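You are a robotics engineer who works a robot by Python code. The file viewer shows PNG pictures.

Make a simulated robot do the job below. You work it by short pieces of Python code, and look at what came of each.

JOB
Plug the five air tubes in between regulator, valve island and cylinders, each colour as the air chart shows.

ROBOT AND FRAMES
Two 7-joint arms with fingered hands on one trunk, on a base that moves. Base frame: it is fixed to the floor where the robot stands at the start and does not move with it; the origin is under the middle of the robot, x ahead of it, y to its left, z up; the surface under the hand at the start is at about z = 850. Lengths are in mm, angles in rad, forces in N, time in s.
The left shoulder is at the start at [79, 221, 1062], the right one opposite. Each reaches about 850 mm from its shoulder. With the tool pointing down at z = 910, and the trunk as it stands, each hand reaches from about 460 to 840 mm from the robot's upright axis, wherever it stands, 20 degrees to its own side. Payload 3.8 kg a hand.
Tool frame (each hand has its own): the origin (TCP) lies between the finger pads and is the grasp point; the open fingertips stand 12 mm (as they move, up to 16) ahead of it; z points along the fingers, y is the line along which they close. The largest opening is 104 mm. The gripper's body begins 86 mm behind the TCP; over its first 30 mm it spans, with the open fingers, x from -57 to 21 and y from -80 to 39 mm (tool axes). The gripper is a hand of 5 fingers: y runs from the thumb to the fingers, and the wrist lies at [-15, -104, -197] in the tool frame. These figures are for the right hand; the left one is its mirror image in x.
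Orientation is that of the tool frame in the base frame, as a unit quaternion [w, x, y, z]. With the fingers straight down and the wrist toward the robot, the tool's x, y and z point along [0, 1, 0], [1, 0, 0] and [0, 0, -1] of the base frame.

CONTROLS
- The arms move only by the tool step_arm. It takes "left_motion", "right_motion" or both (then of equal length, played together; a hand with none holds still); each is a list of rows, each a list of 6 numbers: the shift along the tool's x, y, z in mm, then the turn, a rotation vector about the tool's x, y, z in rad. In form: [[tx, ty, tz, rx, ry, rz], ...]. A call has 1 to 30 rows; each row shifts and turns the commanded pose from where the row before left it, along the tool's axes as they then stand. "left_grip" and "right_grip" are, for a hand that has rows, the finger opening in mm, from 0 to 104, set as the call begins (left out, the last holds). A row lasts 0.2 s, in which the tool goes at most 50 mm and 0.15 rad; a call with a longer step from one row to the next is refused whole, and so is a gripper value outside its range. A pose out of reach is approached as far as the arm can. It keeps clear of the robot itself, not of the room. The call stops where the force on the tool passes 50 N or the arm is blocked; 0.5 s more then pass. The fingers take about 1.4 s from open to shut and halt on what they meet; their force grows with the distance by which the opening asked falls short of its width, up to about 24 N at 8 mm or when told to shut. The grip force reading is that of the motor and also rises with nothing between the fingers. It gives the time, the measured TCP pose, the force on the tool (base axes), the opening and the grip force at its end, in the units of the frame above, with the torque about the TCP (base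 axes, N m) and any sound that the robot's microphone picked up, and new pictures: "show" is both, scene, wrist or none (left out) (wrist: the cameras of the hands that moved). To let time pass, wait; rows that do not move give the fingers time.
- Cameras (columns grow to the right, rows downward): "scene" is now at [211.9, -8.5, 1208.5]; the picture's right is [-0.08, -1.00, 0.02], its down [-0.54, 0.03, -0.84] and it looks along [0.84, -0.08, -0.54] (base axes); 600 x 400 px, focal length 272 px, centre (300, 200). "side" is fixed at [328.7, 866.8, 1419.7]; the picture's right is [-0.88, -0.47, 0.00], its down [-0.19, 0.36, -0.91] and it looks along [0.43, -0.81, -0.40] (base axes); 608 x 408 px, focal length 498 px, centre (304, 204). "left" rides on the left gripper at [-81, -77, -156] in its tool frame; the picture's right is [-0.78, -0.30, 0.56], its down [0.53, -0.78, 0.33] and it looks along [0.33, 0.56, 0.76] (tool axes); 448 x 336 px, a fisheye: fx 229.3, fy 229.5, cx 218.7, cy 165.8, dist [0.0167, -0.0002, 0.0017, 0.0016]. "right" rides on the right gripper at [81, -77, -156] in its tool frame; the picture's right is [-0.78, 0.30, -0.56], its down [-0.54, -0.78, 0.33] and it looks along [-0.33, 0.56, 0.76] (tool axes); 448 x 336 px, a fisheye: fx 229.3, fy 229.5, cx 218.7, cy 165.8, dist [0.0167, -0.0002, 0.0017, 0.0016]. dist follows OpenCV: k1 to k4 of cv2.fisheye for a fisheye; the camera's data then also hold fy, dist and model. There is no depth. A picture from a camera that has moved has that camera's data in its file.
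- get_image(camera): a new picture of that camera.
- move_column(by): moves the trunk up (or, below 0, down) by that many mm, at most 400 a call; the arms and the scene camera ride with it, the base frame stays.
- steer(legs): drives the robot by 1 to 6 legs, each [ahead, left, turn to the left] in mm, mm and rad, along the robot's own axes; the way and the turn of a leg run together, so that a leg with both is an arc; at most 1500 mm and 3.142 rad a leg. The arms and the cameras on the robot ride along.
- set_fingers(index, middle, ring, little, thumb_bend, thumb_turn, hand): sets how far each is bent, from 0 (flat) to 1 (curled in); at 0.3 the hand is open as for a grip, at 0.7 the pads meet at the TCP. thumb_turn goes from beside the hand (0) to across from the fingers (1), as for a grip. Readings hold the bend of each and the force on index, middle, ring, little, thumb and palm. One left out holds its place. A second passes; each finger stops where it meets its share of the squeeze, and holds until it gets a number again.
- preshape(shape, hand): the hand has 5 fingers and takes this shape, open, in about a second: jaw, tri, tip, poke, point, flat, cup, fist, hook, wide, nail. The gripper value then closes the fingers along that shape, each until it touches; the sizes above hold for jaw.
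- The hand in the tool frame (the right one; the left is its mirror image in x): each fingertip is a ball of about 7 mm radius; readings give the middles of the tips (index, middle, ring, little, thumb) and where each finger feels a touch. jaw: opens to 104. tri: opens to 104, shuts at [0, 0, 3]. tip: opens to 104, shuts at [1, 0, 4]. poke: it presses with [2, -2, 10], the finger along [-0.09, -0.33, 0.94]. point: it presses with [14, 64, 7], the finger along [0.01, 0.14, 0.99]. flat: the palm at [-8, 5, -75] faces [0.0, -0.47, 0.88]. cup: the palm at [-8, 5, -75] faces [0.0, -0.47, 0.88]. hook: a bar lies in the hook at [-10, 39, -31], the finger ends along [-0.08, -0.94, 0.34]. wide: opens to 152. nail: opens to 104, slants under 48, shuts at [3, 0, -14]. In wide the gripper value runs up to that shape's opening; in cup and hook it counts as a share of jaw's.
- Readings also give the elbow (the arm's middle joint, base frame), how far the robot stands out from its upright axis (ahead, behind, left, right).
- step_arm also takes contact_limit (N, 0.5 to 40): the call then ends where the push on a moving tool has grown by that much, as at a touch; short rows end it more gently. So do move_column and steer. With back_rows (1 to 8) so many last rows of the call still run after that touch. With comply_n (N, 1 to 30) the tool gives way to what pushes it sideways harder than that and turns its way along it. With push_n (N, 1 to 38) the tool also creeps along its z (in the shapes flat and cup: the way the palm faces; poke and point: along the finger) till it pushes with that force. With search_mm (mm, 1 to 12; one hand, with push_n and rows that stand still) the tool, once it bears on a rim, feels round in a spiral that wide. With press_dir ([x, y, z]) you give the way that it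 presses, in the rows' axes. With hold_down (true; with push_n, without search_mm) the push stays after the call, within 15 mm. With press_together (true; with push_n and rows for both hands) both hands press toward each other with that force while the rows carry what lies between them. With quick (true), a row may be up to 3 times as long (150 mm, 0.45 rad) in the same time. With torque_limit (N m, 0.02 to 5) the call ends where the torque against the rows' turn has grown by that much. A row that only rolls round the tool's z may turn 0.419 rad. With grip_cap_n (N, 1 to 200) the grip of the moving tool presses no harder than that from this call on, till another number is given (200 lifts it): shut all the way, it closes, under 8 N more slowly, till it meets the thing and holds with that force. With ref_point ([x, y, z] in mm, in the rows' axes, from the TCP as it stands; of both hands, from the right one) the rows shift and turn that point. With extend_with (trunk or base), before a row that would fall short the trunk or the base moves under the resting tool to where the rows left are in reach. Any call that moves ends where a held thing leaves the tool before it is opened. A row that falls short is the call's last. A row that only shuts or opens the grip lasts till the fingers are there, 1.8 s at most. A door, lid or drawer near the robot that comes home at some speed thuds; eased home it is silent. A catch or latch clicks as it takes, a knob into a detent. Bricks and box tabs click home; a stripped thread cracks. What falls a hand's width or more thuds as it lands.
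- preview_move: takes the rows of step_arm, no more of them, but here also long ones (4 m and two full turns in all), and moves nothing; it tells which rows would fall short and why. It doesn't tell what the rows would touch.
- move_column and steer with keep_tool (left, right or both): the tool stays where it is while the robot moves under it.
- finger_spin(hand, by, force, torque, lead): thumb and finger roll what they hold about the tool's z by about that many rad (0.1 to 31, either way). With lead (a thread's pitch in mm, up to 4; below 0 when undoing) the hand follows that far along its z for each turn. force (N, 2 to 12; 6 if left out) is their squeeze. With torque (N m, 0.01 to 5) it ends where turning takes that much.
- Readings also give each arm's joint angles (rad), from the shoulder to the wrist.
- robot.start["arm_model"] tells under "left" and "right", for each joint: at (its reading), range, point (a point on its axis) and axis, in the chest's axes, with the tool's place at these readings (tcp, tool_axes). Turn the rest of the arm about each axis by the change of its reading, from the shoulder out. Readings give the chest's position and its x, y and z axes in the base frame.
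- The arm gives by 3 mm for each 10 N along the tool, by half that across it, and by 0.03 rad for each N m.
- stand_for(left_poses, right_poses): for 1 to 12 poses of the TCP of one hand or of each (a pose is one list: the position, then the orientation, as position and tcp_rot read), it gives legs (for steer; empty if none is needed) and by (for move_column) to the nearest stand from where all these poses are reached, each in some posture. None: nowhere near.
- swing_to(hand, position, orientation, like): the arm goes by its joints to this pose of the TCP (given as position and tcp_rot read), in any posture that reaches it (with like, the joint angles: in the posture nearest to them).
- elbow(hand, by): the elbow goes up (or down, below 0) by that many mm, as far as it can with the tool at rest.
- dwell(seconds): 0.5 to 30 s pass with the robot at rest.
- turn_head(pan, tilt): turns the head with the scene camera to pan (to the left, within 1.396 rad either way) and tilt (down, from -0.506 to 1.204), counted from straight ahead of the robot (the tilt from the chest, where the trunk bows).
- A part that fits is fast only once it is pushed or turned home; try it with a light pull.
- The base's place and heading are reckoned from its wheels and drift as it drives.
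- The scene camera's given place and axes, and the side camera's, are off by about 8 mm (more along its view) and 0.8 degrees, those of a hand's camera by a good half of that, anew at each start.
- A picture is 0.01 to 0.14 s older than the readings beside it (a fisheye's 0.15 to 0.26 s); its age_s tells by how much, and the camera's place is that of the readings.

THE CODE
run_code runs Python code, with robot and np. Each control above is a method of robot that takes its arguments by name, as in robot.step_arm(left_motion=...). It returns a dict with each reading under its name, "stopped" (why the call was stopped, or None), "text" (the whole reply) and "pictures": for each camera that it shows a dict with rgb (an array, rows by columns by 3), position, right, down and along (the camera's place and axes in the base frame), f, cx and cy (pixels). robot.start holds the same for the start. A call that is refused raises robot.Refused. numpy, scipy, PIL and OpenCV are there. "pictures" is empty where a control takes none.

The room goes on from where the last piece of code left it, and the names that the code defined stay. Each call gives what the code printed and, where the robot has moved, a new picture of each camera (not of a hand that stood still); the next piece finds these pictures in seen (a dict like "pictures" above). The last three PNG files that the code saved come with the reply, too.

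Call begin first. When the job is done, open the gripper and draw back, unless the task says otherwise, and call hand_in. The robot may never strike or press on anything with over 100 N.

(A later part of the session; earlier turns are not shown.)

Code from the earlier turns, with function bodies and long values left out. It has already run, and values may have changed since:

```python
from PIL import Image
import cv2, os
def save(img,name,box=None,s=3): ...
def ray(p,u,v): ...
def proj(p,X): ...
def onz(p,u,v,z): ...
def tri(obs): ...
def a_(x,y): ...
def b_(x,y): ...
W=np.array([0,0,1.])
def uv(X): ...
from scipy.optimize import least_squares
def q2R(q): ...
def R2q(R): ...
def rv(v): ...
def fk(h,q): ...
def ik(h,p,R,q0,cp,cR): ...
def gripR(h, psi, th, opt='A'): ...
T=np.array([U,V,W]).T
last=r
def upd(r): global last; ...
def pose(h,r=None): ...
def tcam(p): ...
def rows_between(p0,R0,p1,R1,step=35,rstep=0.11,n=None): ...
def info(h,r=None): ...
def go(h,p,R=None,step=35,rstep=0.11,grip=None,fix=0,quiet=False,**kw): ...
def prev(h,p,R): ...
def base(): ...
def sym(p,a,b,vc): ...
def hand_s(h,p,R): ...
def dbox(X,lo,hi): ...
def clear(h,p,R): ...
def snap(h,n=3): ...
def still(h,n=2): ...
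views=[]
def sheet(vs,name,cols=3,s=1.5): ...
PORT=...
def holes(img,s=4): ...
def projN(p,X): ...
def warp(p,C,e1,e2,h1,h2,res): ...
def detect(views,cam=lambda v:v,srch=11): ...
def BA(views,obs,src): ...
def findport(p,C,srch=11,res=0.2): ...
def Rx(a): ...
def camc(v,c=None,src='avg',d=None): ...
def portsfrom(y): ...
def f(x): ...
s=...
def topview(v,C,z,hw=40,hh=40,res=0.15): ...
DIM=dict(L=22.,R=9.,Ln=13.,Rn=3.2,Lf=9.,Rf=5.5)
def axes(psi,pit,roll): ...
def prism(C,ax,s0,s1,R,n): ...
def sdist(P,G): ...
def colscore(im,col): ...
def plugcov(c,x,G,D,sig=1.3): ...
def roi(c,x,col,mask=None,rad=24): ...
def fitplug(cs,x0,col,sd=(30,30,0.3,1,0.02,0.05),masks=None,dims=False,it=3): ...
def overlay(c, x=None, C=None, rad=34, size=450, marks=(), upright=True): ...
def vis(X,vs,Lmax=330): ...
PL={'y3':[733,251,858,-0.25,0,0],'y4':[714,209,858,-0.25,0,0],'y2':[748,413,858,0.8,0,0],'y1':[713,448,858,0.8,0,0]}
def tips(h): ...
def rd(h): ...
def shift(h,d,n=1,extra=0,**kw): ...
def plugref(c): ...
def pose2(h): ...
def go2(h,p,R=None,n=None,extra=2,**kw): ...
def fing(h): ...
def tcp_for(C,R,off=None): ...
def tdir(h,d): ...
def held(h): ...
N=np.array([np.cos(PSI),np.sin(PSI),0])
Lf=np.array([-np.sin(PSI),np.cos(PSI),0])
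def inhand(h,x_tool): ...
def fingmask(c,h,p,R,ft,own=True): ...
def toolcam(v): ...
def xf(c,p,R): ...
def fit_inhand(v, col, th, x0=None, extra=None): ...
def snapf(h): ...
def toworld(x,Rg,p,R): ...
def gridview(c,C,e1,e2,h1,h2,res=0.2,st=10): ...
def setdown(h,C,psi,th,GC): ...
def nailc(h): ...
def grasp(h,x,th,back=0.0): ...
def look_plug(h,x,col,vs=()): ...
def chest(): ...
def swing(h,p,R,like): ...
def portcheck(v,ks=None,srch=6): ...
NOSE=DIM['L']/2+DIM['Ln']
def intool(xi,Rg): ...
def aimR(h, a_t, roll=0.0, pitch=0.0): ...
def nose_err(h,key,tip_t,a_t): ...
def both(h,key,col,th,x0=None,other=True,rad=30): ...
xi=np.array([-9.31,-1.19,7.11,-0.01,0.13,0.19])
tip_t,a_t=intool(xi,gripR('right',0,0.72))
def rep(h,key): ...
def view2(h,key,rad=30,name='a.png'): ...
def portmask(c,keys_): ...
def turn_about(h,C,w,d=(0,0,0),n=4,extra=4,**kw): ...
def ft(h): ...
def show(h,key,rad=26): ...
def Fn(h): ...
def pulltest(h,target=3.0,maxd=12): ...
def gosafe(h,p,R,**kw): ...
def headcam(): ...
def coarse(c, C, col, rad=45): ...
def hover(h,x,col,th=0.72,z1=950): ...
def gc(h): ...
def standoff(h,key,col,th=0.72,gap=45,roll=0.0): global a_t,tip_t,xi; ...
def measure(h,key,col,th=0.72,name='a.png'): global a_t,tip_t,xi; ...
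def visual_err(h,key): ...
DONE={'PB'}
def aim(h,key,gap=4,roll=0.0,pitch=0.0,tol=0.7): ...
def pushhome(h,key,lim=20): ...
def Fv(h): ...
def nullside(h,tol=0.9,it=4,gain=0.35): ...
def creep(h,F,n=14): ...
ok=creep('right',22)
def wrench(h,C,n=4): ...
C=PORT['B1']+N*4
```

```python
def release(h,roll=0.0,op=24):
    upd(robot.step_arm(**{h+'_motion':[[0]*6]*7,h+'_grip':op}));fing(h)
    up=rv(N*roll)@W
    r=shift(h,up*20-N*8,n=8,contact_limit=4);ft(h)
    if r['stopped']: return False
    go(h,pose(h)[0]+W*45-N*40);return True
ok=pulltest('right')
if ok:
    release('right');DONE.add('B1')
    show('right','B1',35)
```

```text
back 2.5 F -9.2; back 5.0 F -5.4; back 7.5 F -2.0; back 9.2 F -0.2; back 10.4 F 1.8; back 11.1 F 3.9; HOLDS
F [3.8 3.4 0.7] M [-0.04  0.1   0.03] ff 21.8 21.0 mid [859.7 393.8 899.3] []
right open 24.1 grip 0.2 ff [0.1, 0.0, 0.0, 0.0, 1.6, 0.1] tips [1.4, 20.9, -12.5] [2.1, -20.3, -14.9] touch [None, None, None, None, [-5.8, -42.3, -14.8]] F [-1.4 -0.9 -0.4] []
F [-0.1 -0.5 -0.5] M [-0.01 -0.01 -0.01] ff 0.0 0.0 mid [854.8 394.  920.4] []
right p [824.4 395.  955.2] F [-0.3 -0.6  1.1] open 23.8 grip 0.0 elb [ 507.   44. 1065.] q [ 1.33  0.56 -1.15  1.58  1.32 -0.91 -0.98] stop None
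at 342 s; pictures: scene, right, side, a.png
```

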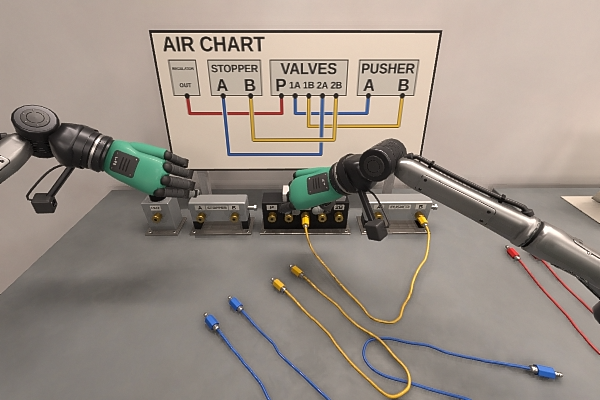

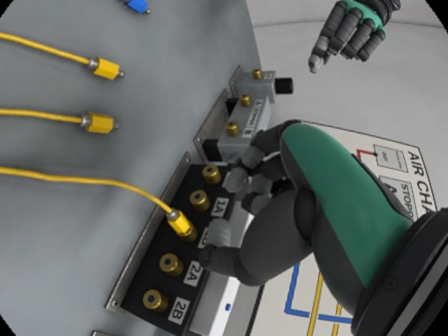

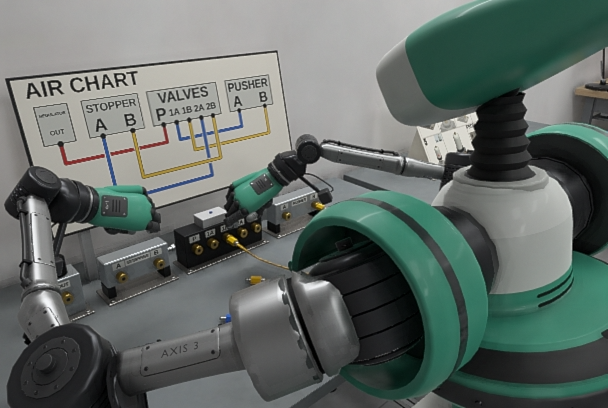

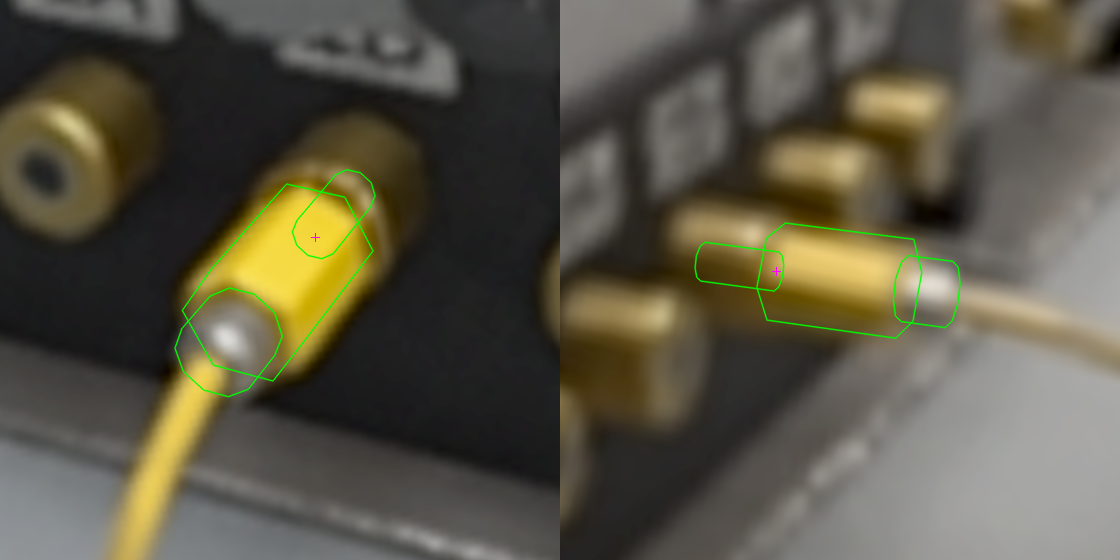

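```python
gosafe('right',[760,120,1030],gripR('right',0,0.7))
gosafe('left',[760,740,1030],gripR('left',0,0.7))
upd(robot.preshape(shape='nail',hand='left'));upd(robot.step_arm(left_motion=[[0]*6]*6,left_grip=27));fing('left')
r=upd(robot.turn_head(pan=0,tilt=0.65))
hc=snap('scene')
# head calibration from ports and plugs known from the hand cameras
ob=[]
xb={}
for k,x0 in {'b1':[634,558,857.3,0.8,0,0],'b2':[672,524,857.3,0.8,0,0]}.items():
    cs=vis(np.array(x0[:3]),views);xb[k],e=fitplug(cs,x0,'b',sd=(30,30,0.02,1,0.005,0.05));print(k,len(cs),xb[k],e)
known=[(PL['y1'],'y'),(PL['y2'],'y'),(xb['b1'],'b'),(xb['b2'],'b')]
for x0,col in known:
    x1=coarse(hc,x0[:3]+[15,0,0],col,22);ob.append((np.array(x0[:3]),proj(hc,np.r_[x1[:2],858])));print(x0[:3],x1)
for k in PORT:
    if k in DONE: continue
    Y,s,im,q=findport(hc,PORT[k]+[0,0,10],16);print(k,(Y-PORT[k]).round(1),round(s,2))
    if s>0.8: ob.append((PORT[k],proj(hc,Y)))
def hcal(c,y):
    R=np.array([c['right'],c['down'],c['along']]).T;q=dict(c);q['position']=c['position']+R@y[:3];R=R@rv(y[3:]/1000);q['right'],q['down'],q['along']=R.T;return q
s=least_squares(lambda y:np.r_[np.concatenate([proj(hcal(hc,y),X)-px for X,px in ob]),y/np.array([8,8,16,14,14,14])*0.4],np.zeros(6),loss='soft_l1');HC=s.x;print(HC,s.fun.round(1))
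def topmap(name='a.png',vc=330,hw=560):
    c=hcal(snap('scene'),HC)
    im=warp(c,[690,vc,854],[0,-1,0],[-1,0,0],hw,260,0.8).copy()
    for u in range(450,951,50):
        for v in range(-400,1101,50):
            x,y=int((vc+hw-v)/0.8),int((950-u)/0.8)
            cv2.drawMarker(im,(x,y),(255,255,255) if (u%100 or v%100) else (0,255,0),cv2.MARKER_CROSS,4)
            if u==450 and v%100==0: cv2.putText(im,str(v),(x-12,y+18),0,0.45,(0,255,0))
        if u%100==0: cv2.putText(im,str(u),(2,y+4),0,0.45,(0,255,0))
    Image.fromarray(im).save(name);return c
hc=topmap()
```

```text
right p [ 758.7  120.5 1031.3] F [-0.   0.3 -0.9] open 23.8 grip 0.2 elb [ 342. -102. 1122.] q [ 1.17  1.35 -0.84  1.87  1.9  -0.95 -1.43] stop None
left p [ 760.9  741.  1032.1] F [ 0.  -0.6  0.1] open 18.4 grip 0.0 elb [ 330.  903. 1118.] q [ 0.97  1.39 -0.62  1.74  2.02 -1.04 -1.62] stop None
left open 26.3 grip 0.0 ff [0.1, 0.1, 0.0, 0.1, 0.0, 0.0] tips [-1.6, 20.4, -13.9] [-1.7, -21.1, -15.1] touch None F [ 0.8 -0.2  0. ] []
Traceback (most recent call last):
  File "code56", line 11, in <module>
    cs=vis(np.array(x0[:3]),views);xb[k],e=fitplug(cs,x0,'b',sd=(30,30,0.02,1,0.005,0.05));print(k,len(cs),xb[k],e)
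                                           ~~~~~~~^^^^^^^^^^^^^^^^^^^^^^^^^^^^^^^^^^^^^^^^
  File "code18", line 46, in fitplug
    s=least_squares(f,np.r_[x,D['L'],D['R']] if dims else x,x_scale=[1,1,1,.05,.05,.1]+([1,1] if dims else []),loss='soft_l1',f_scale=0.25,max_nfev=40)
  File "code18", line 45, in f
    return np.r_[np.concatenate([plugcov(c,y,G,D,1.3 if k else 2.5)-o for c,(G,o) in zip(cs,Rs)]),(y[:6]-x0)/np.array(sd)*0.5]
                 ~~~~~~~~~~~~~~^^^^^^^^^^^^^^^^^^^^^^^^^^^^^^^^^^^^^^^^^^^^^^^^^^^^^^^^^^^^^^^^^^
ValueError: need at least one array to concatenate
at 350 s; pictures: scene, right, left, side
```

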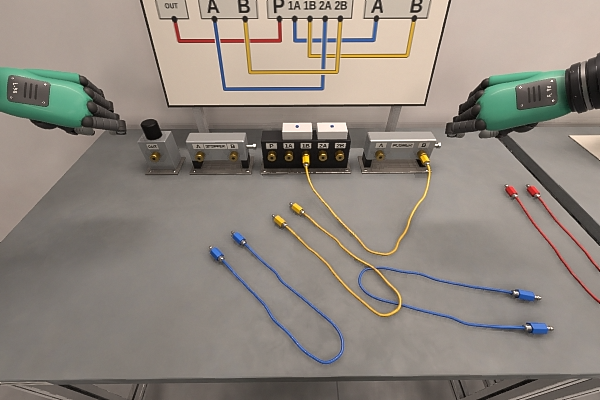

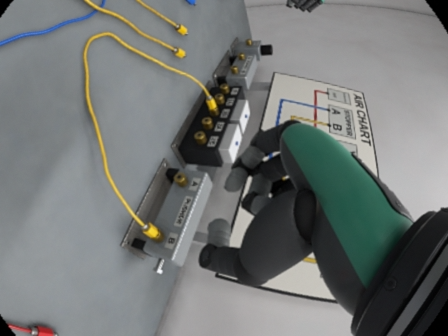

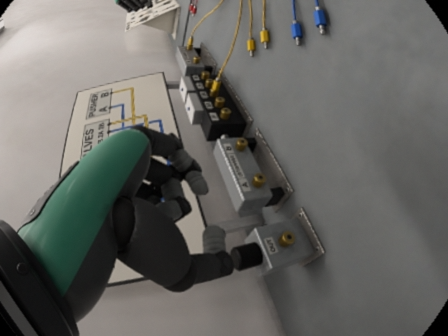

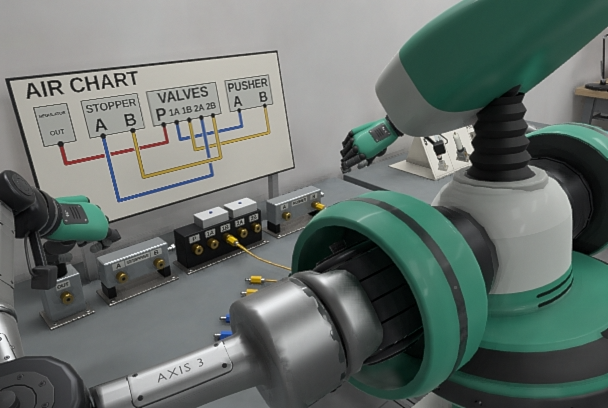

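```python
vl=snap('left');ob=[];xb={}
for k,x0 in {'b1':[634,558,857.3,0.8,0,0],'b2':[672,524,857.3,0.8,0,0]}.items():
    xb[k],e=fitplug([camc(vl)],x0,'b',sd=(30,30,0.02,1,0.005,0.05));print(k,xb[k],e)
known=[(PL['y1'],'y'),(PL['y2'],'y'),(xb['b1'],'b'),(xb['b2'],'b')]
for x0,col in known:
    x1=coarse(hc,x0[:3]+[15,0,0],col,22);ob.append((np.array(x0[:3]),proj(hc,np.r_[x1[:2],858])));print(x0[:3],x1)
for k in PORT:
    if k in DONE: continue
    Y,s,im,q=findport(hc,PORT[k]+[0,0,10],16);print(k,(Y-PORT[k]).round(1),round(s,2))
    if s>0.8: ob.append((PORT[k],proj(hc,Y)))
def hcal(c,y):
    R=np.array([c['right'],c['down'],c['along']]).T;q=dict(c);q['position']=c['position']+R@y[:3];R=R@rv(y[3:]/1000);q['right'],q['down'],q['along']=R.T;return q
s=least_squares(lambda y:np.r_[np.concatenate([proj(hcal(hc,y),X)-px for X,px in ob]),y/np.array([8,8,16,14,14,14])*0.4],np.zeros(6),loss='soft_l1');HC=s.x;print(HC,s.fun.round(1))
def topmap(name='a.png',vc=330,hw=560):
    c=hcal(snap('scene'),HC)
    im=warp(c,[690,vc,854],[0,-1,0],[-1,0,0],hw,260,0.8).copy()
    for u in range(450,951,50):
        for v in range(-400,1101,50):
            x,y=int((vc+hw-v)/0.8),int((950-u)/0.8)
            cv2.drawMarker(im,(x,y),(255,255,255) if (u%100 or v%100) else (0,255,0),cv2.MARKER_CROSS,4)
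            if u==450 and v%100==0: cv2.putText(im,str(v),(x-12,y+18),0,0.45,(0,255,0))
        if u%100==0: cv2.putText(im,str(u),(2,y+4),0,0.45,(0,255,0))
    Image.fromarray(im).save(name);return c
hc=topmap()
```

```text
b1 [632.49 558.51 857.3    0.77   0.     0.02] 0.08904267195372545
b2 [668.58 522.87 857.3    0.77  -0.     0.  ] 0.08351385384318961
[711.39 449.21 857.54] [728.49 442.07 857.3    0.75   0.     0.  ]
[747.3  412.88 856.81] [763.38 406.63 857.3    0.72   0.     0.  ]
[632.49 558.51 857.3 ] [650.68 553.44 857.3    0.78   0.     0.  ]
[668.58 522.87 857.3 ] [686.03 518.72 857.3    0.78   0.     0.  ]
OUT [  0.  -18.   11.2] -0.03
SA [  0.  -17.6  11. ] 0.97
SB [  0.  -14.4  10.8] 0.97
P [  0.  -11.4  10.8] 0.97
A1 [ 0.  -9.8 10.4] 0.97
A2 [ 0.  -7.   9.8] 0.97
B2 [ 0.  -5.8  9.6] 0.96
PA [ 0.  -2.2  9.4] 0.97
[  2.83  16.96 -12.86   9.98 -16.24  -7.13] [-0.5  0.3  0.1  0.4  0.1 -0.1  0.8 -0.   0.1 -0.3 -0.1 -0.2 -0.3  0.  -0.3 -0.  -0.2 -0.1 -0.1 -0.1  0.4  0.1  0.1  0.8 -0.3  0.3 -0.5 -0.2]
at 350 s; pictures: a.png
```

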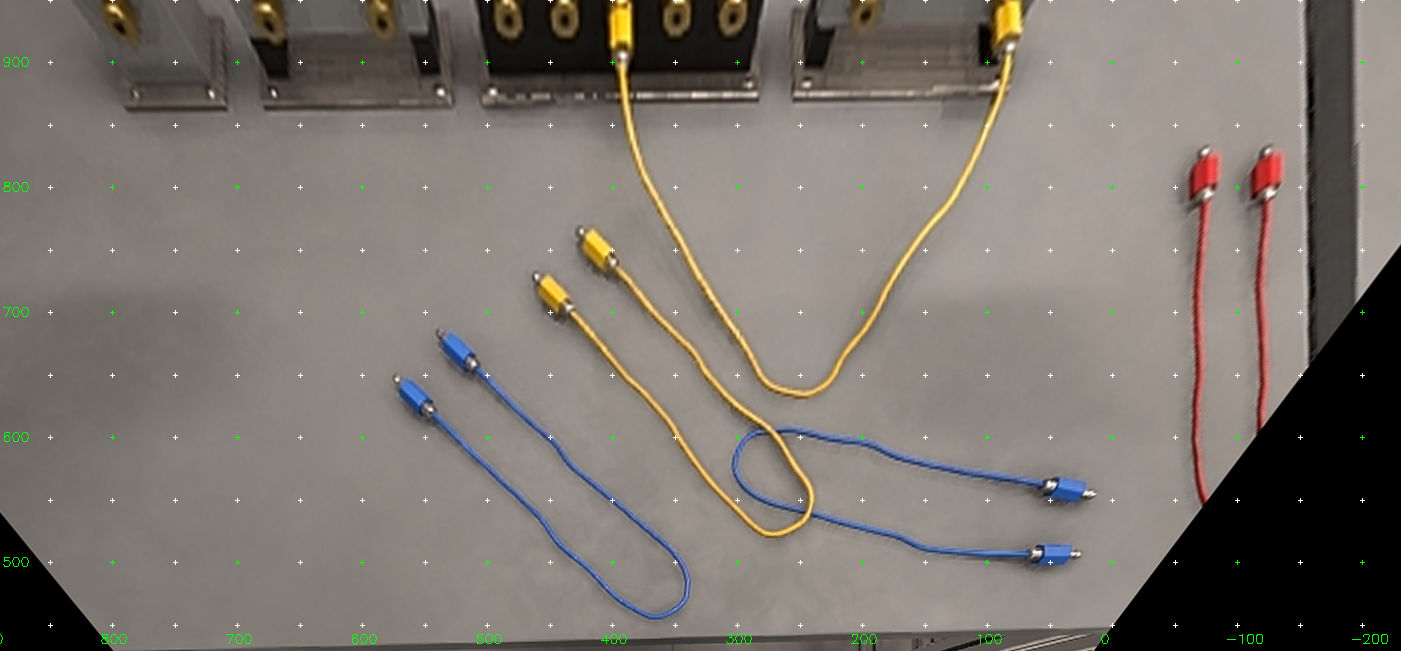

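```python
TH=0.77
x=hover('left',np.array(PL['y1']),'y',TH)
```

```text
left p [721.1 458.6 937.8] F [ 0.1 -0.3 -0.8] open 26.3 grip 0.1 elb [477. 744. 994.] q [ 1.04  0.53 -1.12  2.14  0.18 -1.6   0.15] stop None
port offsets (v,z) {'A1': array([ 0.6, -0.2]), 'A2': array([ 0.6, -0.2]), 'B2': array([ 0.6, -0.2])}
far [710.81 448.79 857.3    0.75   0.    -0.04] 0.069
left p [720.3 454.9 875.8] F [ 0.   0.8 -0.1] open 26.3 grip 0.0 elb [455. 755. 977.] q [ 0.94  0.58 -1.21  2.09  0.06 -1.44  0.21] stop None
plug [711.06 448.26 857.3    0.75  -0.    -0.07] 0.109
at 355 s; pictures: scene, left, side, a.png
```

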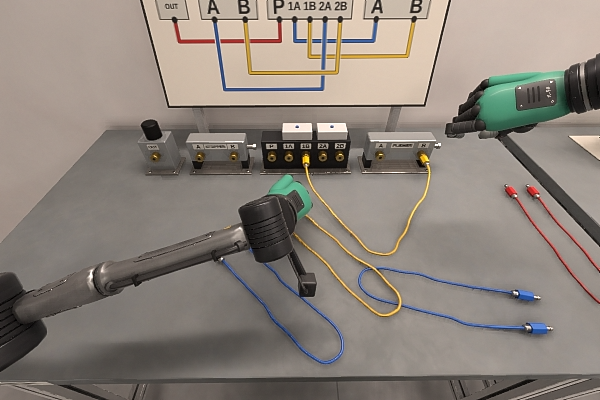

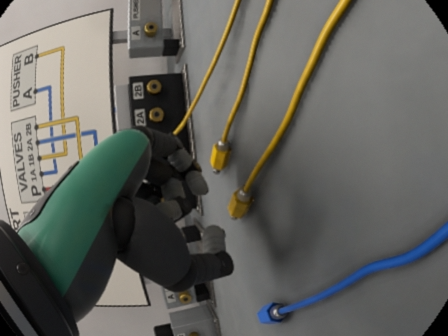

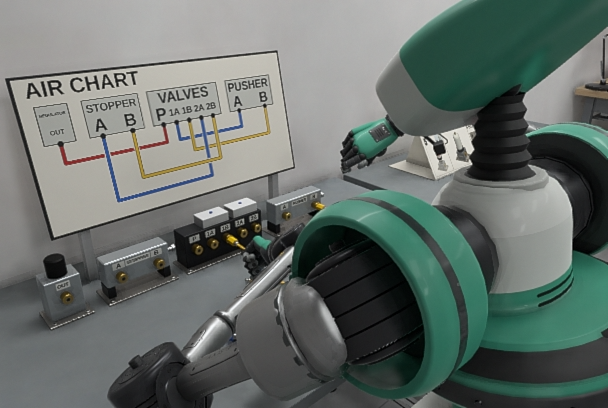

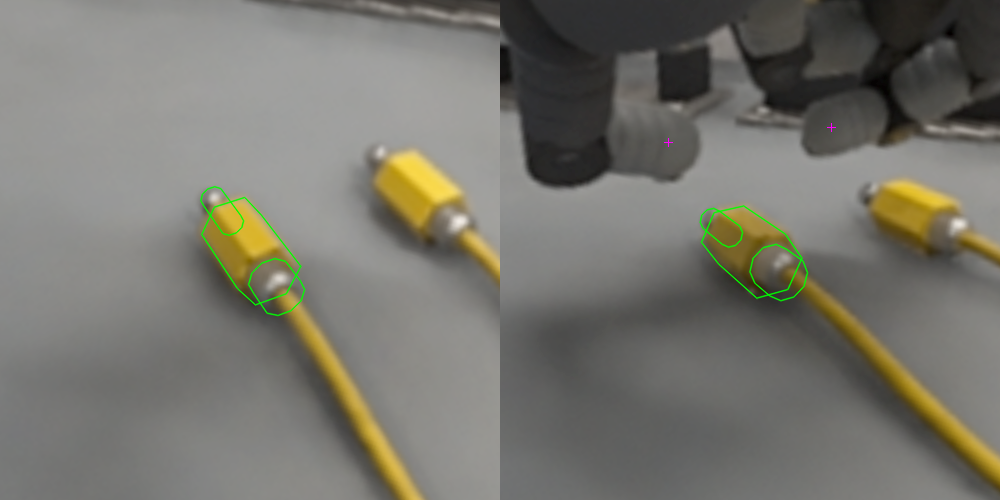

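```python
def elbowup(h,zmin=1020):
    z=last[h+'_elbow'][2]
    if z<zmin: upd(robot.elbow(hand=h,by=float(zmin-z+10)));info(h)
elbowup('left')
x,c=look_plug('left',x,'y')
ok=grasp('left',x,TH,back=3.0);print(ok)
if ok:
    shift('left',W*25,n=4)
    gosafe('right',[850,400,1010],gripR('right',0.6,1.0))
    standoff('left','SB','y',TH)
```

```text
left p [720.5 455.1 876.1] F [-0.2 -0.6 -0.8] open 26.3 grip 0.0 elb [ 480.  763. 1021.] q [ 1.16  0.62 -1.42  2.09  0.15 -1.42  0.37] stop None
plug [711.17 447.7  857.3    0.74  -0.    -0.06] 0.099
err [ 0.63  0.54 -0.05]
left open 27.1 grip 0.1 ff [0.8, 0.0, 0.0, 0.0, 0.8, 0.1] tips [-1.6, 20.4, -13.9] [-1.9, -22.3, -15.6] touch [[-6.3, 16.6, -6.0], None, None, None, [-8.3, -16.4, -8.6]] F [0.4 0.1 1.8] []
[857.57 858.68] stopped in row 11 (left hand): the force on the tool changed by as much as was asked; the commanded pose now lies on the row's line, as far along as the tool got
left open 11.7 grip 4.8 ff [6.3, 0.0, 0.0, 0.0, 6.9, 0.0] tips [-2.9, 11.8, -14.5] [-2.6, -14.5, -14.4] touch [[-3.2, 6.1, -12.2], None, None, None, [-4.2, -9.2, -10.8]] F [-0.1 -0.4  2.3] []
left open 11.7 grip 2.6 ff [3.0, 0.0, 0.0, 0.0, 2.8, 0.1] tips [-2.9, 11.8, -14.5] [-2.6, -14.5, -14.4] touch [[-2.7, 7.1, -13.2], None, None, None, [-4.8, -8.4, -12.1]] F [-0.5 -0.2 -1. ] []
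left open 9.2 grip 10.6 ff [9.4, 0.0, 0.0, 0.0, 9.2, 0.1] tips [-3.5, 11.1, -13.3] [-2.1, -14.1, -15.1] touch [[-2.7, 5.7, -11.8], None, None, None, [-1.9, -8.7, -11.8]] F [-0.5  0.7 -0.8] []
True
right p [ 851.6  399.9 1010.6] F [-0.4  0.6  0.6] open 23.8 grip 0.0 elb [ 508.   53. 1055.] q [ 1.28  0.51 -0.94  1.34  1.85 -0.99 -2.02] stop None
left p [811.1 564.7 894. ] F [ 0.7 -0.4 -0.3] open 9.0 grip 10.5 elb [ 427.  858. 1114.] q [ 1.5   1.07 -1.61  1.79  1.57 -0.42 -1.19] stop None
left open 9.0 grip 10.5 ff [9.2, 0.0, 0.0, 0.0, 9.9, 0.0] tips [-3.5, 11.2, -13.1] [-3.3, -14.6, -15.6] touch [[-2.4, 7.4, -14.7], None, None, None, [-2.4, -10.0, -11.4]] F [ 0.7 -0.4 -0.3] []
inhand [-6.97  1.67  7.15 -0.01  0.15 -0.24] 0.136 [-12.43   1.7    7.94]
port offsets (v,z) {'SA': array([0.6, 0.4])}
at 374 s; pictures: scene, right, left, side, a.png
```

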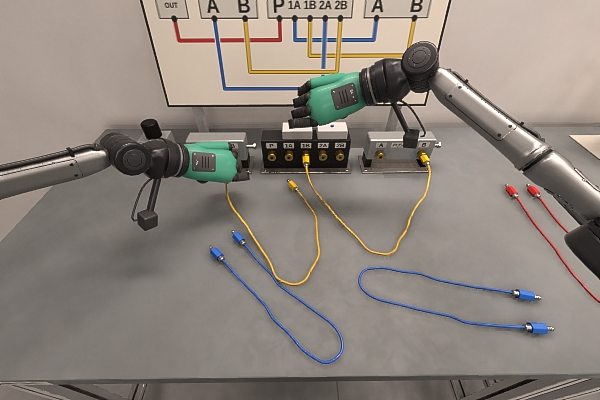

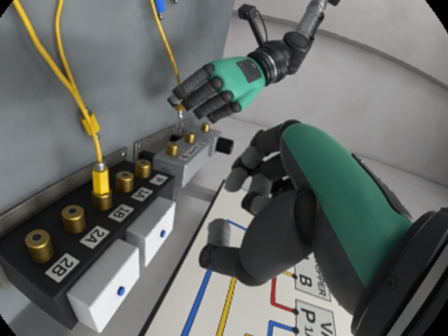

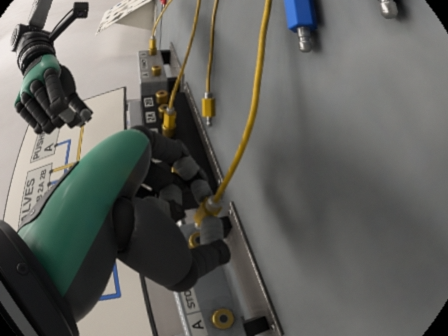

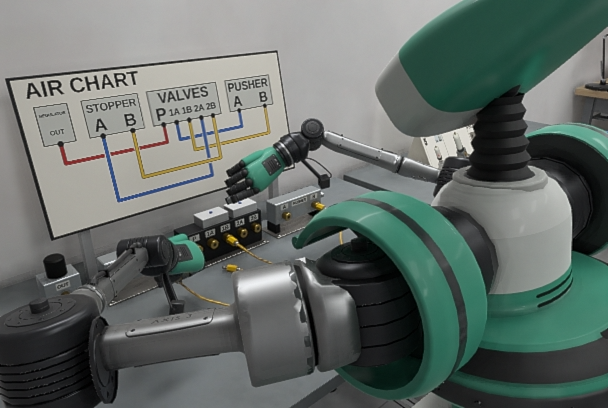

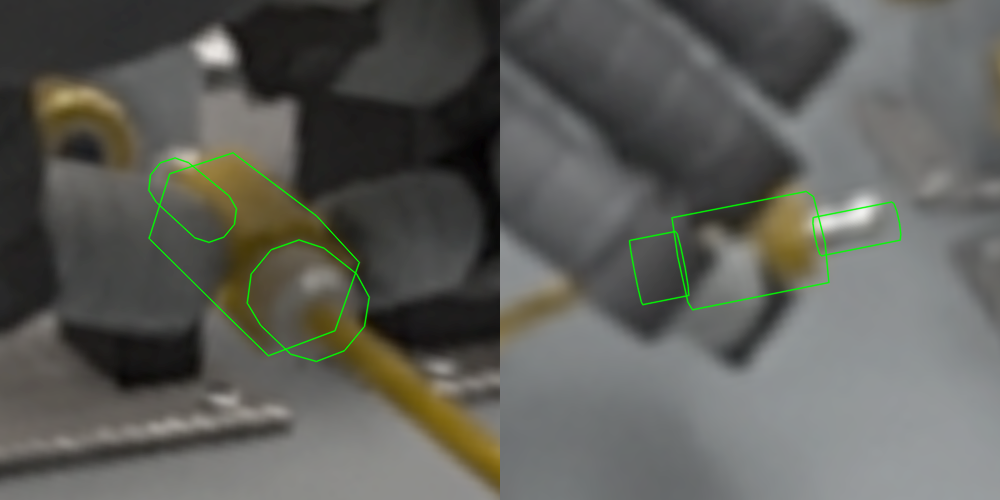

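```python
def colscore(im,col):
    im=im.astype(float);R,G,B=im[...,0],im[...,1],im[...,2];m=im.max(-1)+20
    if col=='y': s=((R+G)/2-B)/m; return np.clip((s-0.10)/0.33,0,1)
    if col=='b': s=(B-R)/m; return np.clip((s-0.10)/0.32,0,1)
    s=(R-(G+B)/2)/m; return np.clip((s-0.10)/0.36,0,1)
def ovray(c,C,rad,size,px):
    C=np.array(C,float);d=C-c['position'];L=np.linalg.norm(d);d/=L
    e1=np.cross(d,W) if abs(d[2])<0.8 else np.cross(d,[1,0,0]);e1/=np.linalg.norm(e1);e2=np.cross(d,e1)
    res=2*rad/(size-1);X=C+e1*(px[0]*res-rad)+e2*(px[1]*res-rad);r=X-c['position'];return c['position'],r/np.linalg.norm(r)
M_={}
def measure(h,key,col,th=0.72,name='a.png',other=True):
    global xi,tip_t,a_t
    o='left' if h=='right' else 'right'
    still(h);v=snapf(h);vo=snap(o);p,R=pose2(h);cw=xf(toolcam(v),p,R)
    ex=portmask(cw,list(PORT)) if col=='y' else None
    xi,e,c,Rg,mid=fit_inhand(v,col,th,extra=ex);print('inhand',xi,round(e,3),mid)
    tip_t,a_t=intool(xi,Rg);xw=toworld(xi,Rg,p,R);portcheck(v)
    M_.update(h=h,v=v,co=camc(vo),p=p,R=R,c=c,Rg=Rg,mid=mid,xi=xi.copy(),xw=xw.copy(),ex=ex,col=col)
    sheet([overlay(c,xi,rad=28,size=560),overlay(M_['co'],xw,rad=35,size=560)],name,2,1)
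def refine(own={},oth={},w=1.0):
    # marks: {'nose':(x,y),'tail':(x,y)} in the two halves of the last measure picture (other: x less 560)
    global xi,tip_t,a_t
    m=M_;c=m['c'];msk=fingmask(c,m['h'],np.zeros(3),m['Rg'],np.array(m['v']['ft']))
    if m['ex'] is not None: msk|=m['ex']
    G,o=roi(c,m['xi'],m['col'],msk);S_={'nose':NOSE,'tail':-DIM['L']/2-DIM['Lf']};Mw=m['R']@m['Rg'].T
    def f(x):
        a=axes(*x[3:6])[0];out=[(plugcov(c,x,G,DIM)-o)*0.6,[(x[1]-m['mid'][1])/0.6]]
        for k,px in own.items():
            O,d=ovray(c,m['xi'][:3],28,560,px);out.append(np.cross(x[:3]+S_[k]*a-O,d)*w/0.5)
        for k,px in oth.items():
            O,d=ovray(m['co'],m['xw'][:3],35,560,px);out.append(np.cross(m['p']+Mw@(x[:3]+S_[k]*a)-O,d)*w/0.8)
        return np.concatenate(out)
    xi=least_squares(f,m['xi'],x_scale=[1,1,1,.05,.05,.1],loss='soft_l1',f_scale=0.5).x;print('refined',xi)
    tip_t,a_t=intool(xi,m['Rg']);xw=toworld(xi,m['Rg'],m['p'],m['R'])
    sheet([overlay(c,xi,C=m['xi'][:3],rad=28,size=560),overlay(m['co'],xw,C=m['xw'][:3],rad=35,size=560)],'b.png',2,1)
measure('left','SB','y',TH)
```

```text
inhand [-7.45  1.68  7.39  0.03  0.21 -0.2 ] 0.093 [-12.43   1.7    7.94]
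port offsets (v,z) {'SA': array([0.8, 0.4])}
at 375 s; pictures: scene, side, a.png
```

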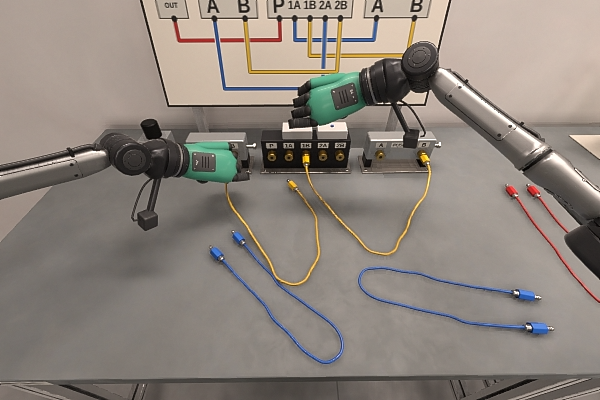

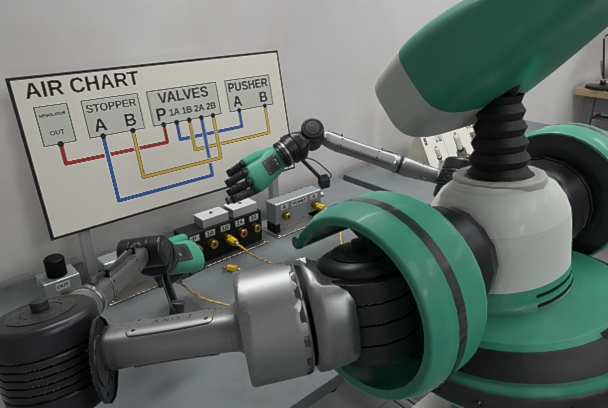

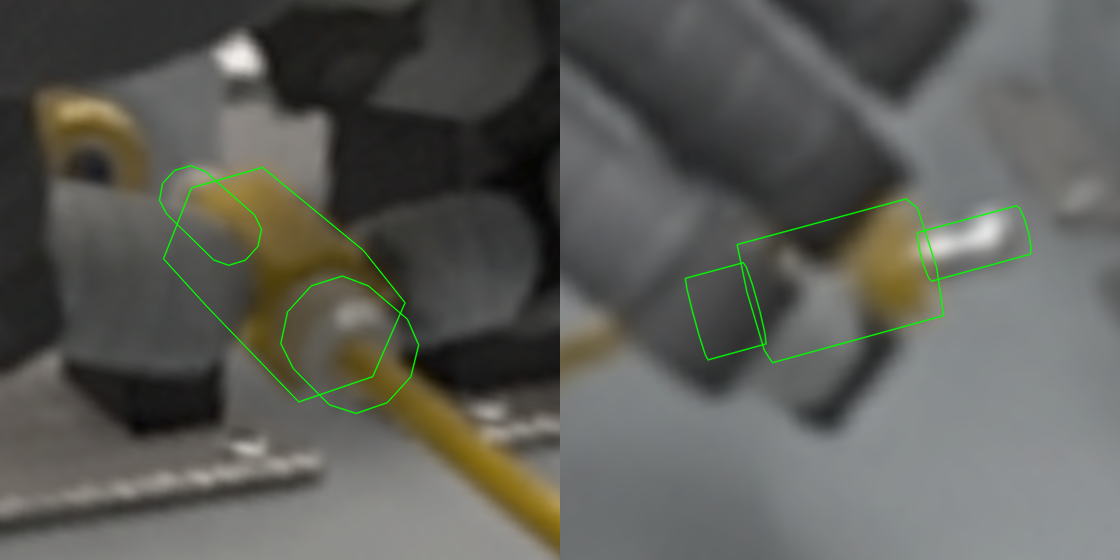

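```python
aim('left','SB');view2('left','SB')
```

```text
vis err [-16.91  -1.23   1.19] axis [0.   0.01] off [ 0.  -0.2 -0.3] ['SA']
vis err [-11.76  -0.19  -0.99] axis [0.   0.01] off [0.  0.5 0. ] ['A1']
vis err [-7.32 -0.1  -0.3 ] axis [0. 0.] off [0.  0.7 1. ] ['SA', 'A1']
vis err [-5.77  1.04  0.16] axis [0.   0.01] off [ 0.  -0.5 -0.2] ['A1']
vis err [-4.62 -0.86 -0.1 ] axis [0.   0.01] off [ 0.   0.5 -0.5] ['A1']
vis err [-4.41 -0.73 -0.45] axis [0.   0.01] off [ 0.   0.3 -0.6] ['A1']
at 382 s; pictures: scene, left, side, a.png
```

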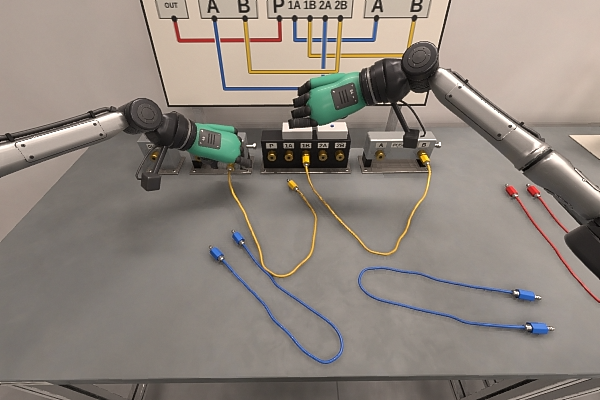

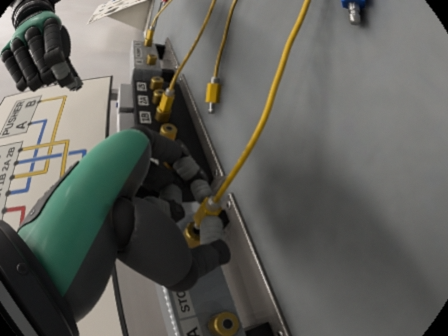

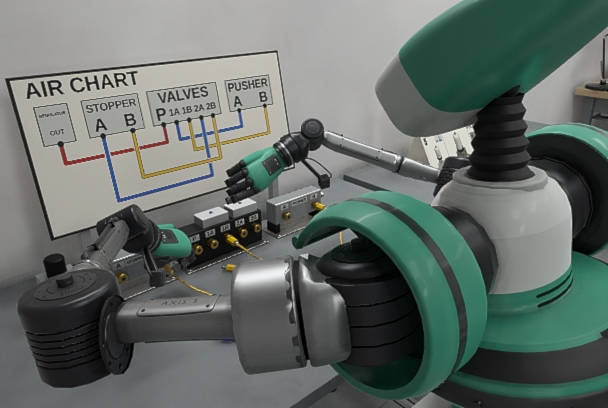

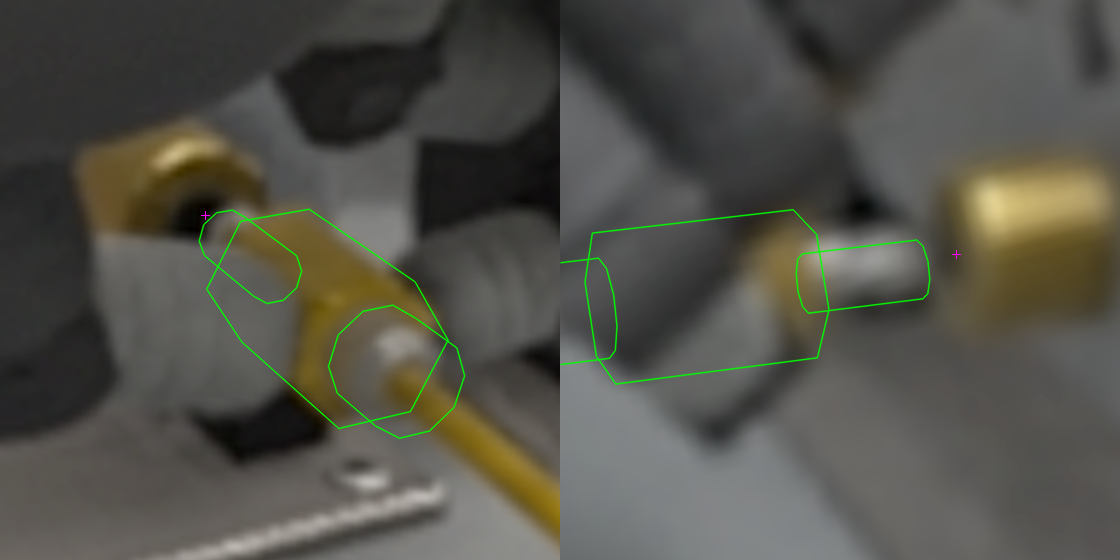

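```python
def theta(h):
    z=pose(h)[1][:,2];return np.arctan2(z@N,np.hypot(z@Lf,z[2]))
def enter(h,key,d=(0,0)):
    shift(h,Lf*d[0]+W*d[1]+N*0.7,n=1,extra=3)
    r=shift(h,N*17,n=17,contact_limit=4);rep(h,key);still(h,4);ft(h)
    return nose_err(h,key,tip_t,a_t)[0][0]
def seat(h,key,thmin=0.55,pre=0.08,forces=(10,14,17,19,21,21,22)):
    C=PORT[key]+N*4;sg=1 if h=='right' else -1
    if pre: r=turn_about(h,PORT[key]-N*6,W*pre*sg,n=3,extra=3);ft(h)
    for Fp in forces:
        r=upd(robot.step_arm(**{h+'_motion':[[0]*6]*9},push_n=Fp,press_dir=tdir(h,N)));ft(h)
        if 'snap' in r['text']: return True
        ff=last[h+'_finger forces']
        if max(ff[1:4]+ff[5:])>1.0 or not held(h) or r['stopped']: print('check',ff,r['stopped']);fing(h);return False
        if (tips(h).mean(0)-PORT[key])@N>-8: print('fingers near the port');return False
        Fs=[];Ms=[]
        for i in range(3):
            r=still(h,2)
            if 'snap' in r['text']: print('snap');return True
            Fs.append(Fv(h));Ms.append(T.T@np.array(last[h+'_wrist_torque']))
        B=np.array([N,Lf,W]);F=np.mean(Fs,0);M=B@(np.mean(Ms,0)*1000+np.cross(pose(h)[0]-C,B.T@F));print('  F',F.round(1),'M',M.round(0),'th',round(theta(h),2))
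        wy=np.clip(M[1]/2500,-0.04,min(0.04,max(theta(h)-thmin,0)));wz=np.clip(M[2]/1800,-0.06,0.06)
        d=np.clip(F[1:]*0.2,-0.8,0.8)
        r=turn_about(h,C,Lf*wy+W*wz,d=d[0]*Lf+d[1]*W,n=3,extra=3)
        if 'snap' in r['text']: ft(h);return True
    return False
dep=enter('left','SB',(0.7,0.7))
if dep>2.5: ok=seat('left','SB');print(ok);fing('left')
show('left','SB')
```

```text
nose [ 6.1 -1.   0.3] F [ 1.3 -2.9 -1.3] open 7.0 ff [20.3, 0.0, 0.0, 0.1, 21.7, 0.1] ["stopped in row 14 (left hand): the force on the tool changed by as much as was asked; the commanded pose now lies on the row's line, as far along as the tool got"]
F [ 1.1 -2.7 -1.4] M [ 0.02 -0.02 -0.03] ff 20.6 21.6 mid [843.8 563.2 900.6] []
F [-1.5 -1.9 -1.4] M [ 0.04 -0.01  0.02] ff 20.8 23.2 mid [845.6 566.5 901.1] []
F [-6.6 -1.2 -2.2] M [ 0.01 -0.04  0.02] ff 21.5 23.1 mid [846.8 565.7 900.1] []
  F [-8.7 -0.9 -2.2] M [  3. -26.  19.] th 0.56
F [-12.3  -2.   -2.5] M [-0.03 -0.06  0.03] ff 23.2 24.7 mid [848.7 565.  900.8] []
  F [-13.1  -1.5  -2.3] M [-14.   9.  21.] th 0.57
F [-13.4  -1.3  -2.1] M [-0.   -0.13  0.1 ] ff 24.4 27.5 mid [853.7 565.9 899.9] ['heard: snap']
True
left open 8.5 grip 23.8 ff [24.4, 0.0, 0.1, 0.1, 27.5, 0.1] tips [-4.3, 9.6, -13.8] [-4.1, -13.0, -16.6] touch [[-2.1, 5.8, -11.9], None, None, None, [-1.5, -7.8, -12.0]] F [-16.6  -2.1  -3.2] ['heard: snap']
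at 400 s; pictures: scene, left, side, a.png
```

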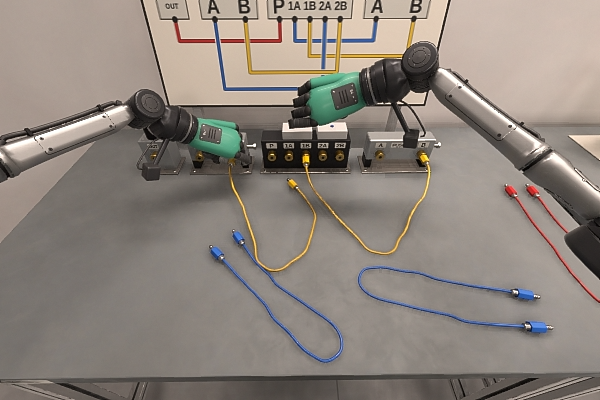

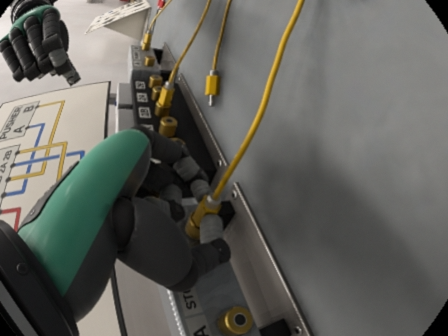

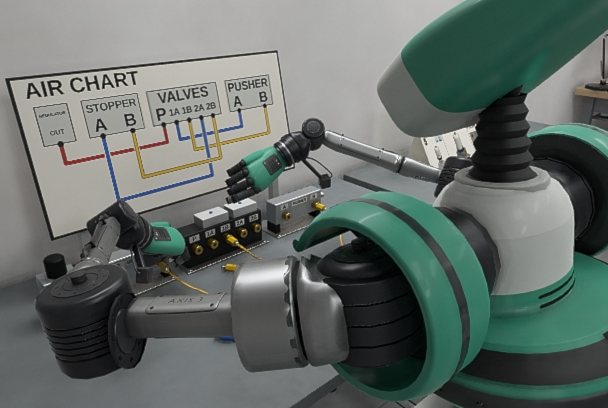

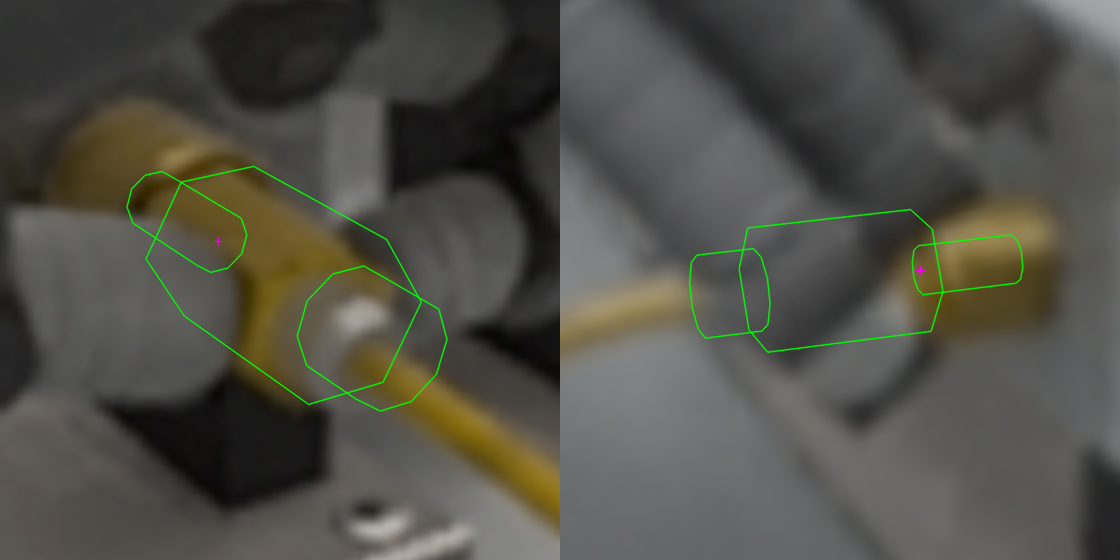

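```python
ok=pulltest('left',maxd=14)
if ok:
    release('left');DONE.add('SB')
    gosafe('left',[740,740,1030],gripR('left',0,0.7))
    gosafe('right',[760,130,1030],gripR('right',0,0.7))
    hc=topmap()
```

```text
back 2.5 F -13.0; back 5.0 F -7.2; back 7.5 F -3.1; back 9.5 F -0.6; back 10.8 F 2.3; back 11.5 F 3.1; HOLDS
F [ 3.1 -0.9 -3.5] M [0.02 0.07 0.12] ff 19.7 25.1 mid [852.2 565.7 899.9] []
left open 24.5 grip 0.1 ff [0.1, 0.0, 0.0, 0.0, 0.0, 0.0] tips [-3.0, 19.4, -14.5] [-1.9, -20.1, -14.8] touch None F [ 0.5 -0.4  0. ] []
F [0.1 0.6 0.4] M [-0.05  0.    0.01] ff 0.0 0.0 mid [844.1 565.2 921.5] []
left p [810.3 562.1 953.7] F [-0.3 -0.   0.7] open 24.5 grip 0.1 elb [ 445.  849. 1129.] q [ 1.58  1.   -1.46  1.65  1.88 -0.82 -1.34] stop None
left p [ 743.3  740.7 1033.1] F [-0.1 -0.4  0.8] open 24.5 grip 0.1 elb [ 309.  910. 1150.] q [ 1.52  1.52 -1.26  1.81  2.15 -0.95 -1.67] stop None
right p [ 760.4  130.4 1030. ] F [0.3 0.6 0.3] open 23.8 grip 0.0 elb [ 350. -102. 1118.] q [ 1.14  1.32 -0.82  1.88  1.86 -0.96 -1.39] stop None
at 418 s; pictures: scene, right, left, side, a.png
```

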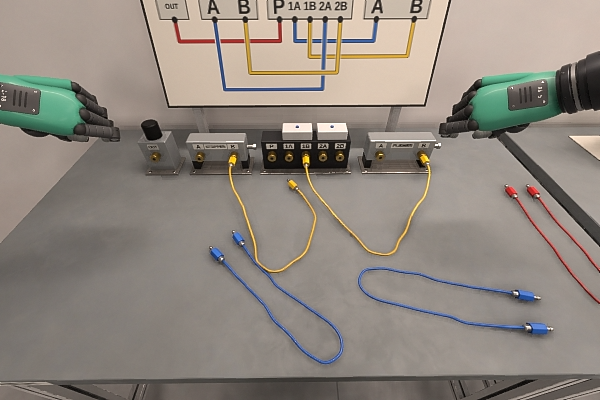

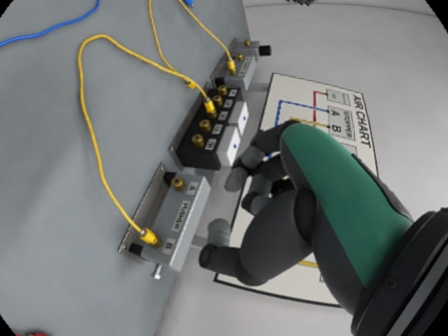

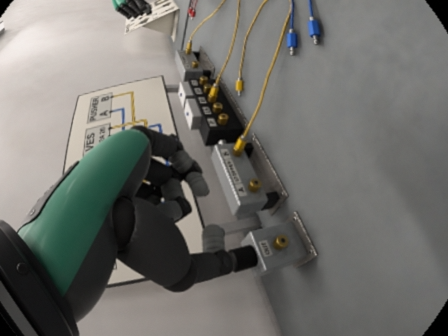

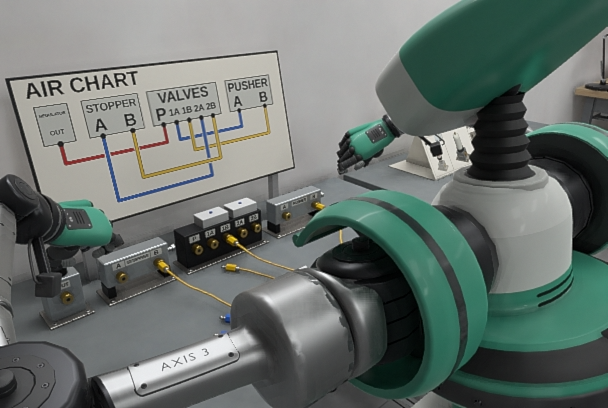

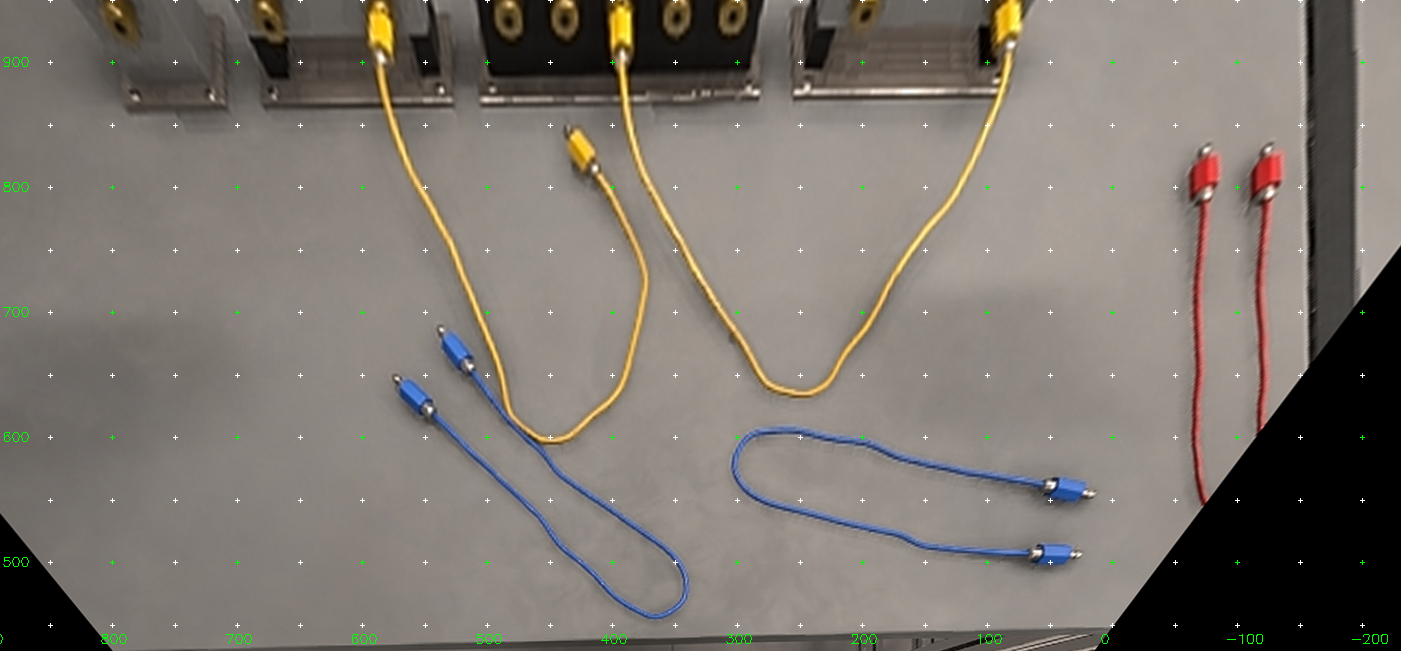

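```python
R=gripR('left',0.0,0.6)
gosafe('left',tcp_for([715,374,960],R,nailc('left')),R);elbowup('left',1040)
gosafe('left',tcp_for([715,374,895],R,nailc('left')),R);still('left');v=snapf('left');c=camc(v)
im=gridview(c,[730,380,852],[0,-1,0],[-1,0,0],90,110,res=0.25)
Image.fromarray(im).save('a.png')
def tube_v(c,u,v0,col,hw=20):
    im=warp(c,[u,v0,852.3],[0,1,0],[1,0,0],hw,1,0.25);s=colscore(im,col).mean(0);s=np.where(s>0.5*s.max(),s,0)
    return v0-hw+0.25*(s*np.arange(len(s))).sum()/s.sum()
print([(u,round(tube_v(c,u,376,'y',14),1)) for u in range(670,750,10)])
```

```text
left p [724.8 376.9 947.4] F [-0.3 -0.2 -0.5] open 24.4 grip 0.0 elb [ 504.  783. 1117.] q [ 1.57  0.7  -1.52  1.98  1.08 -0.8  -0.35] stop None
left p [725.1 371.8 882.6] F [ 0.6  1.1 -0.5] open 24.4 grip 0.1 elb [ 501.  777. 1086.] q [ 1.45  0.68 -1.56  1.93  0.95 -0.72 -0.33] stop None
[(670, np.float64(388.4)), (680, np.float64(386.3)), (690, np.float64(383.5)), (700, np.float64(381.3)), (710, np.float64(379.2)), (720, np.float64(377.2)), (730, np.float64(376.4)), (740, np.float64(378.5))]
at 422 s; pictures: scene, left, side, a.png
```

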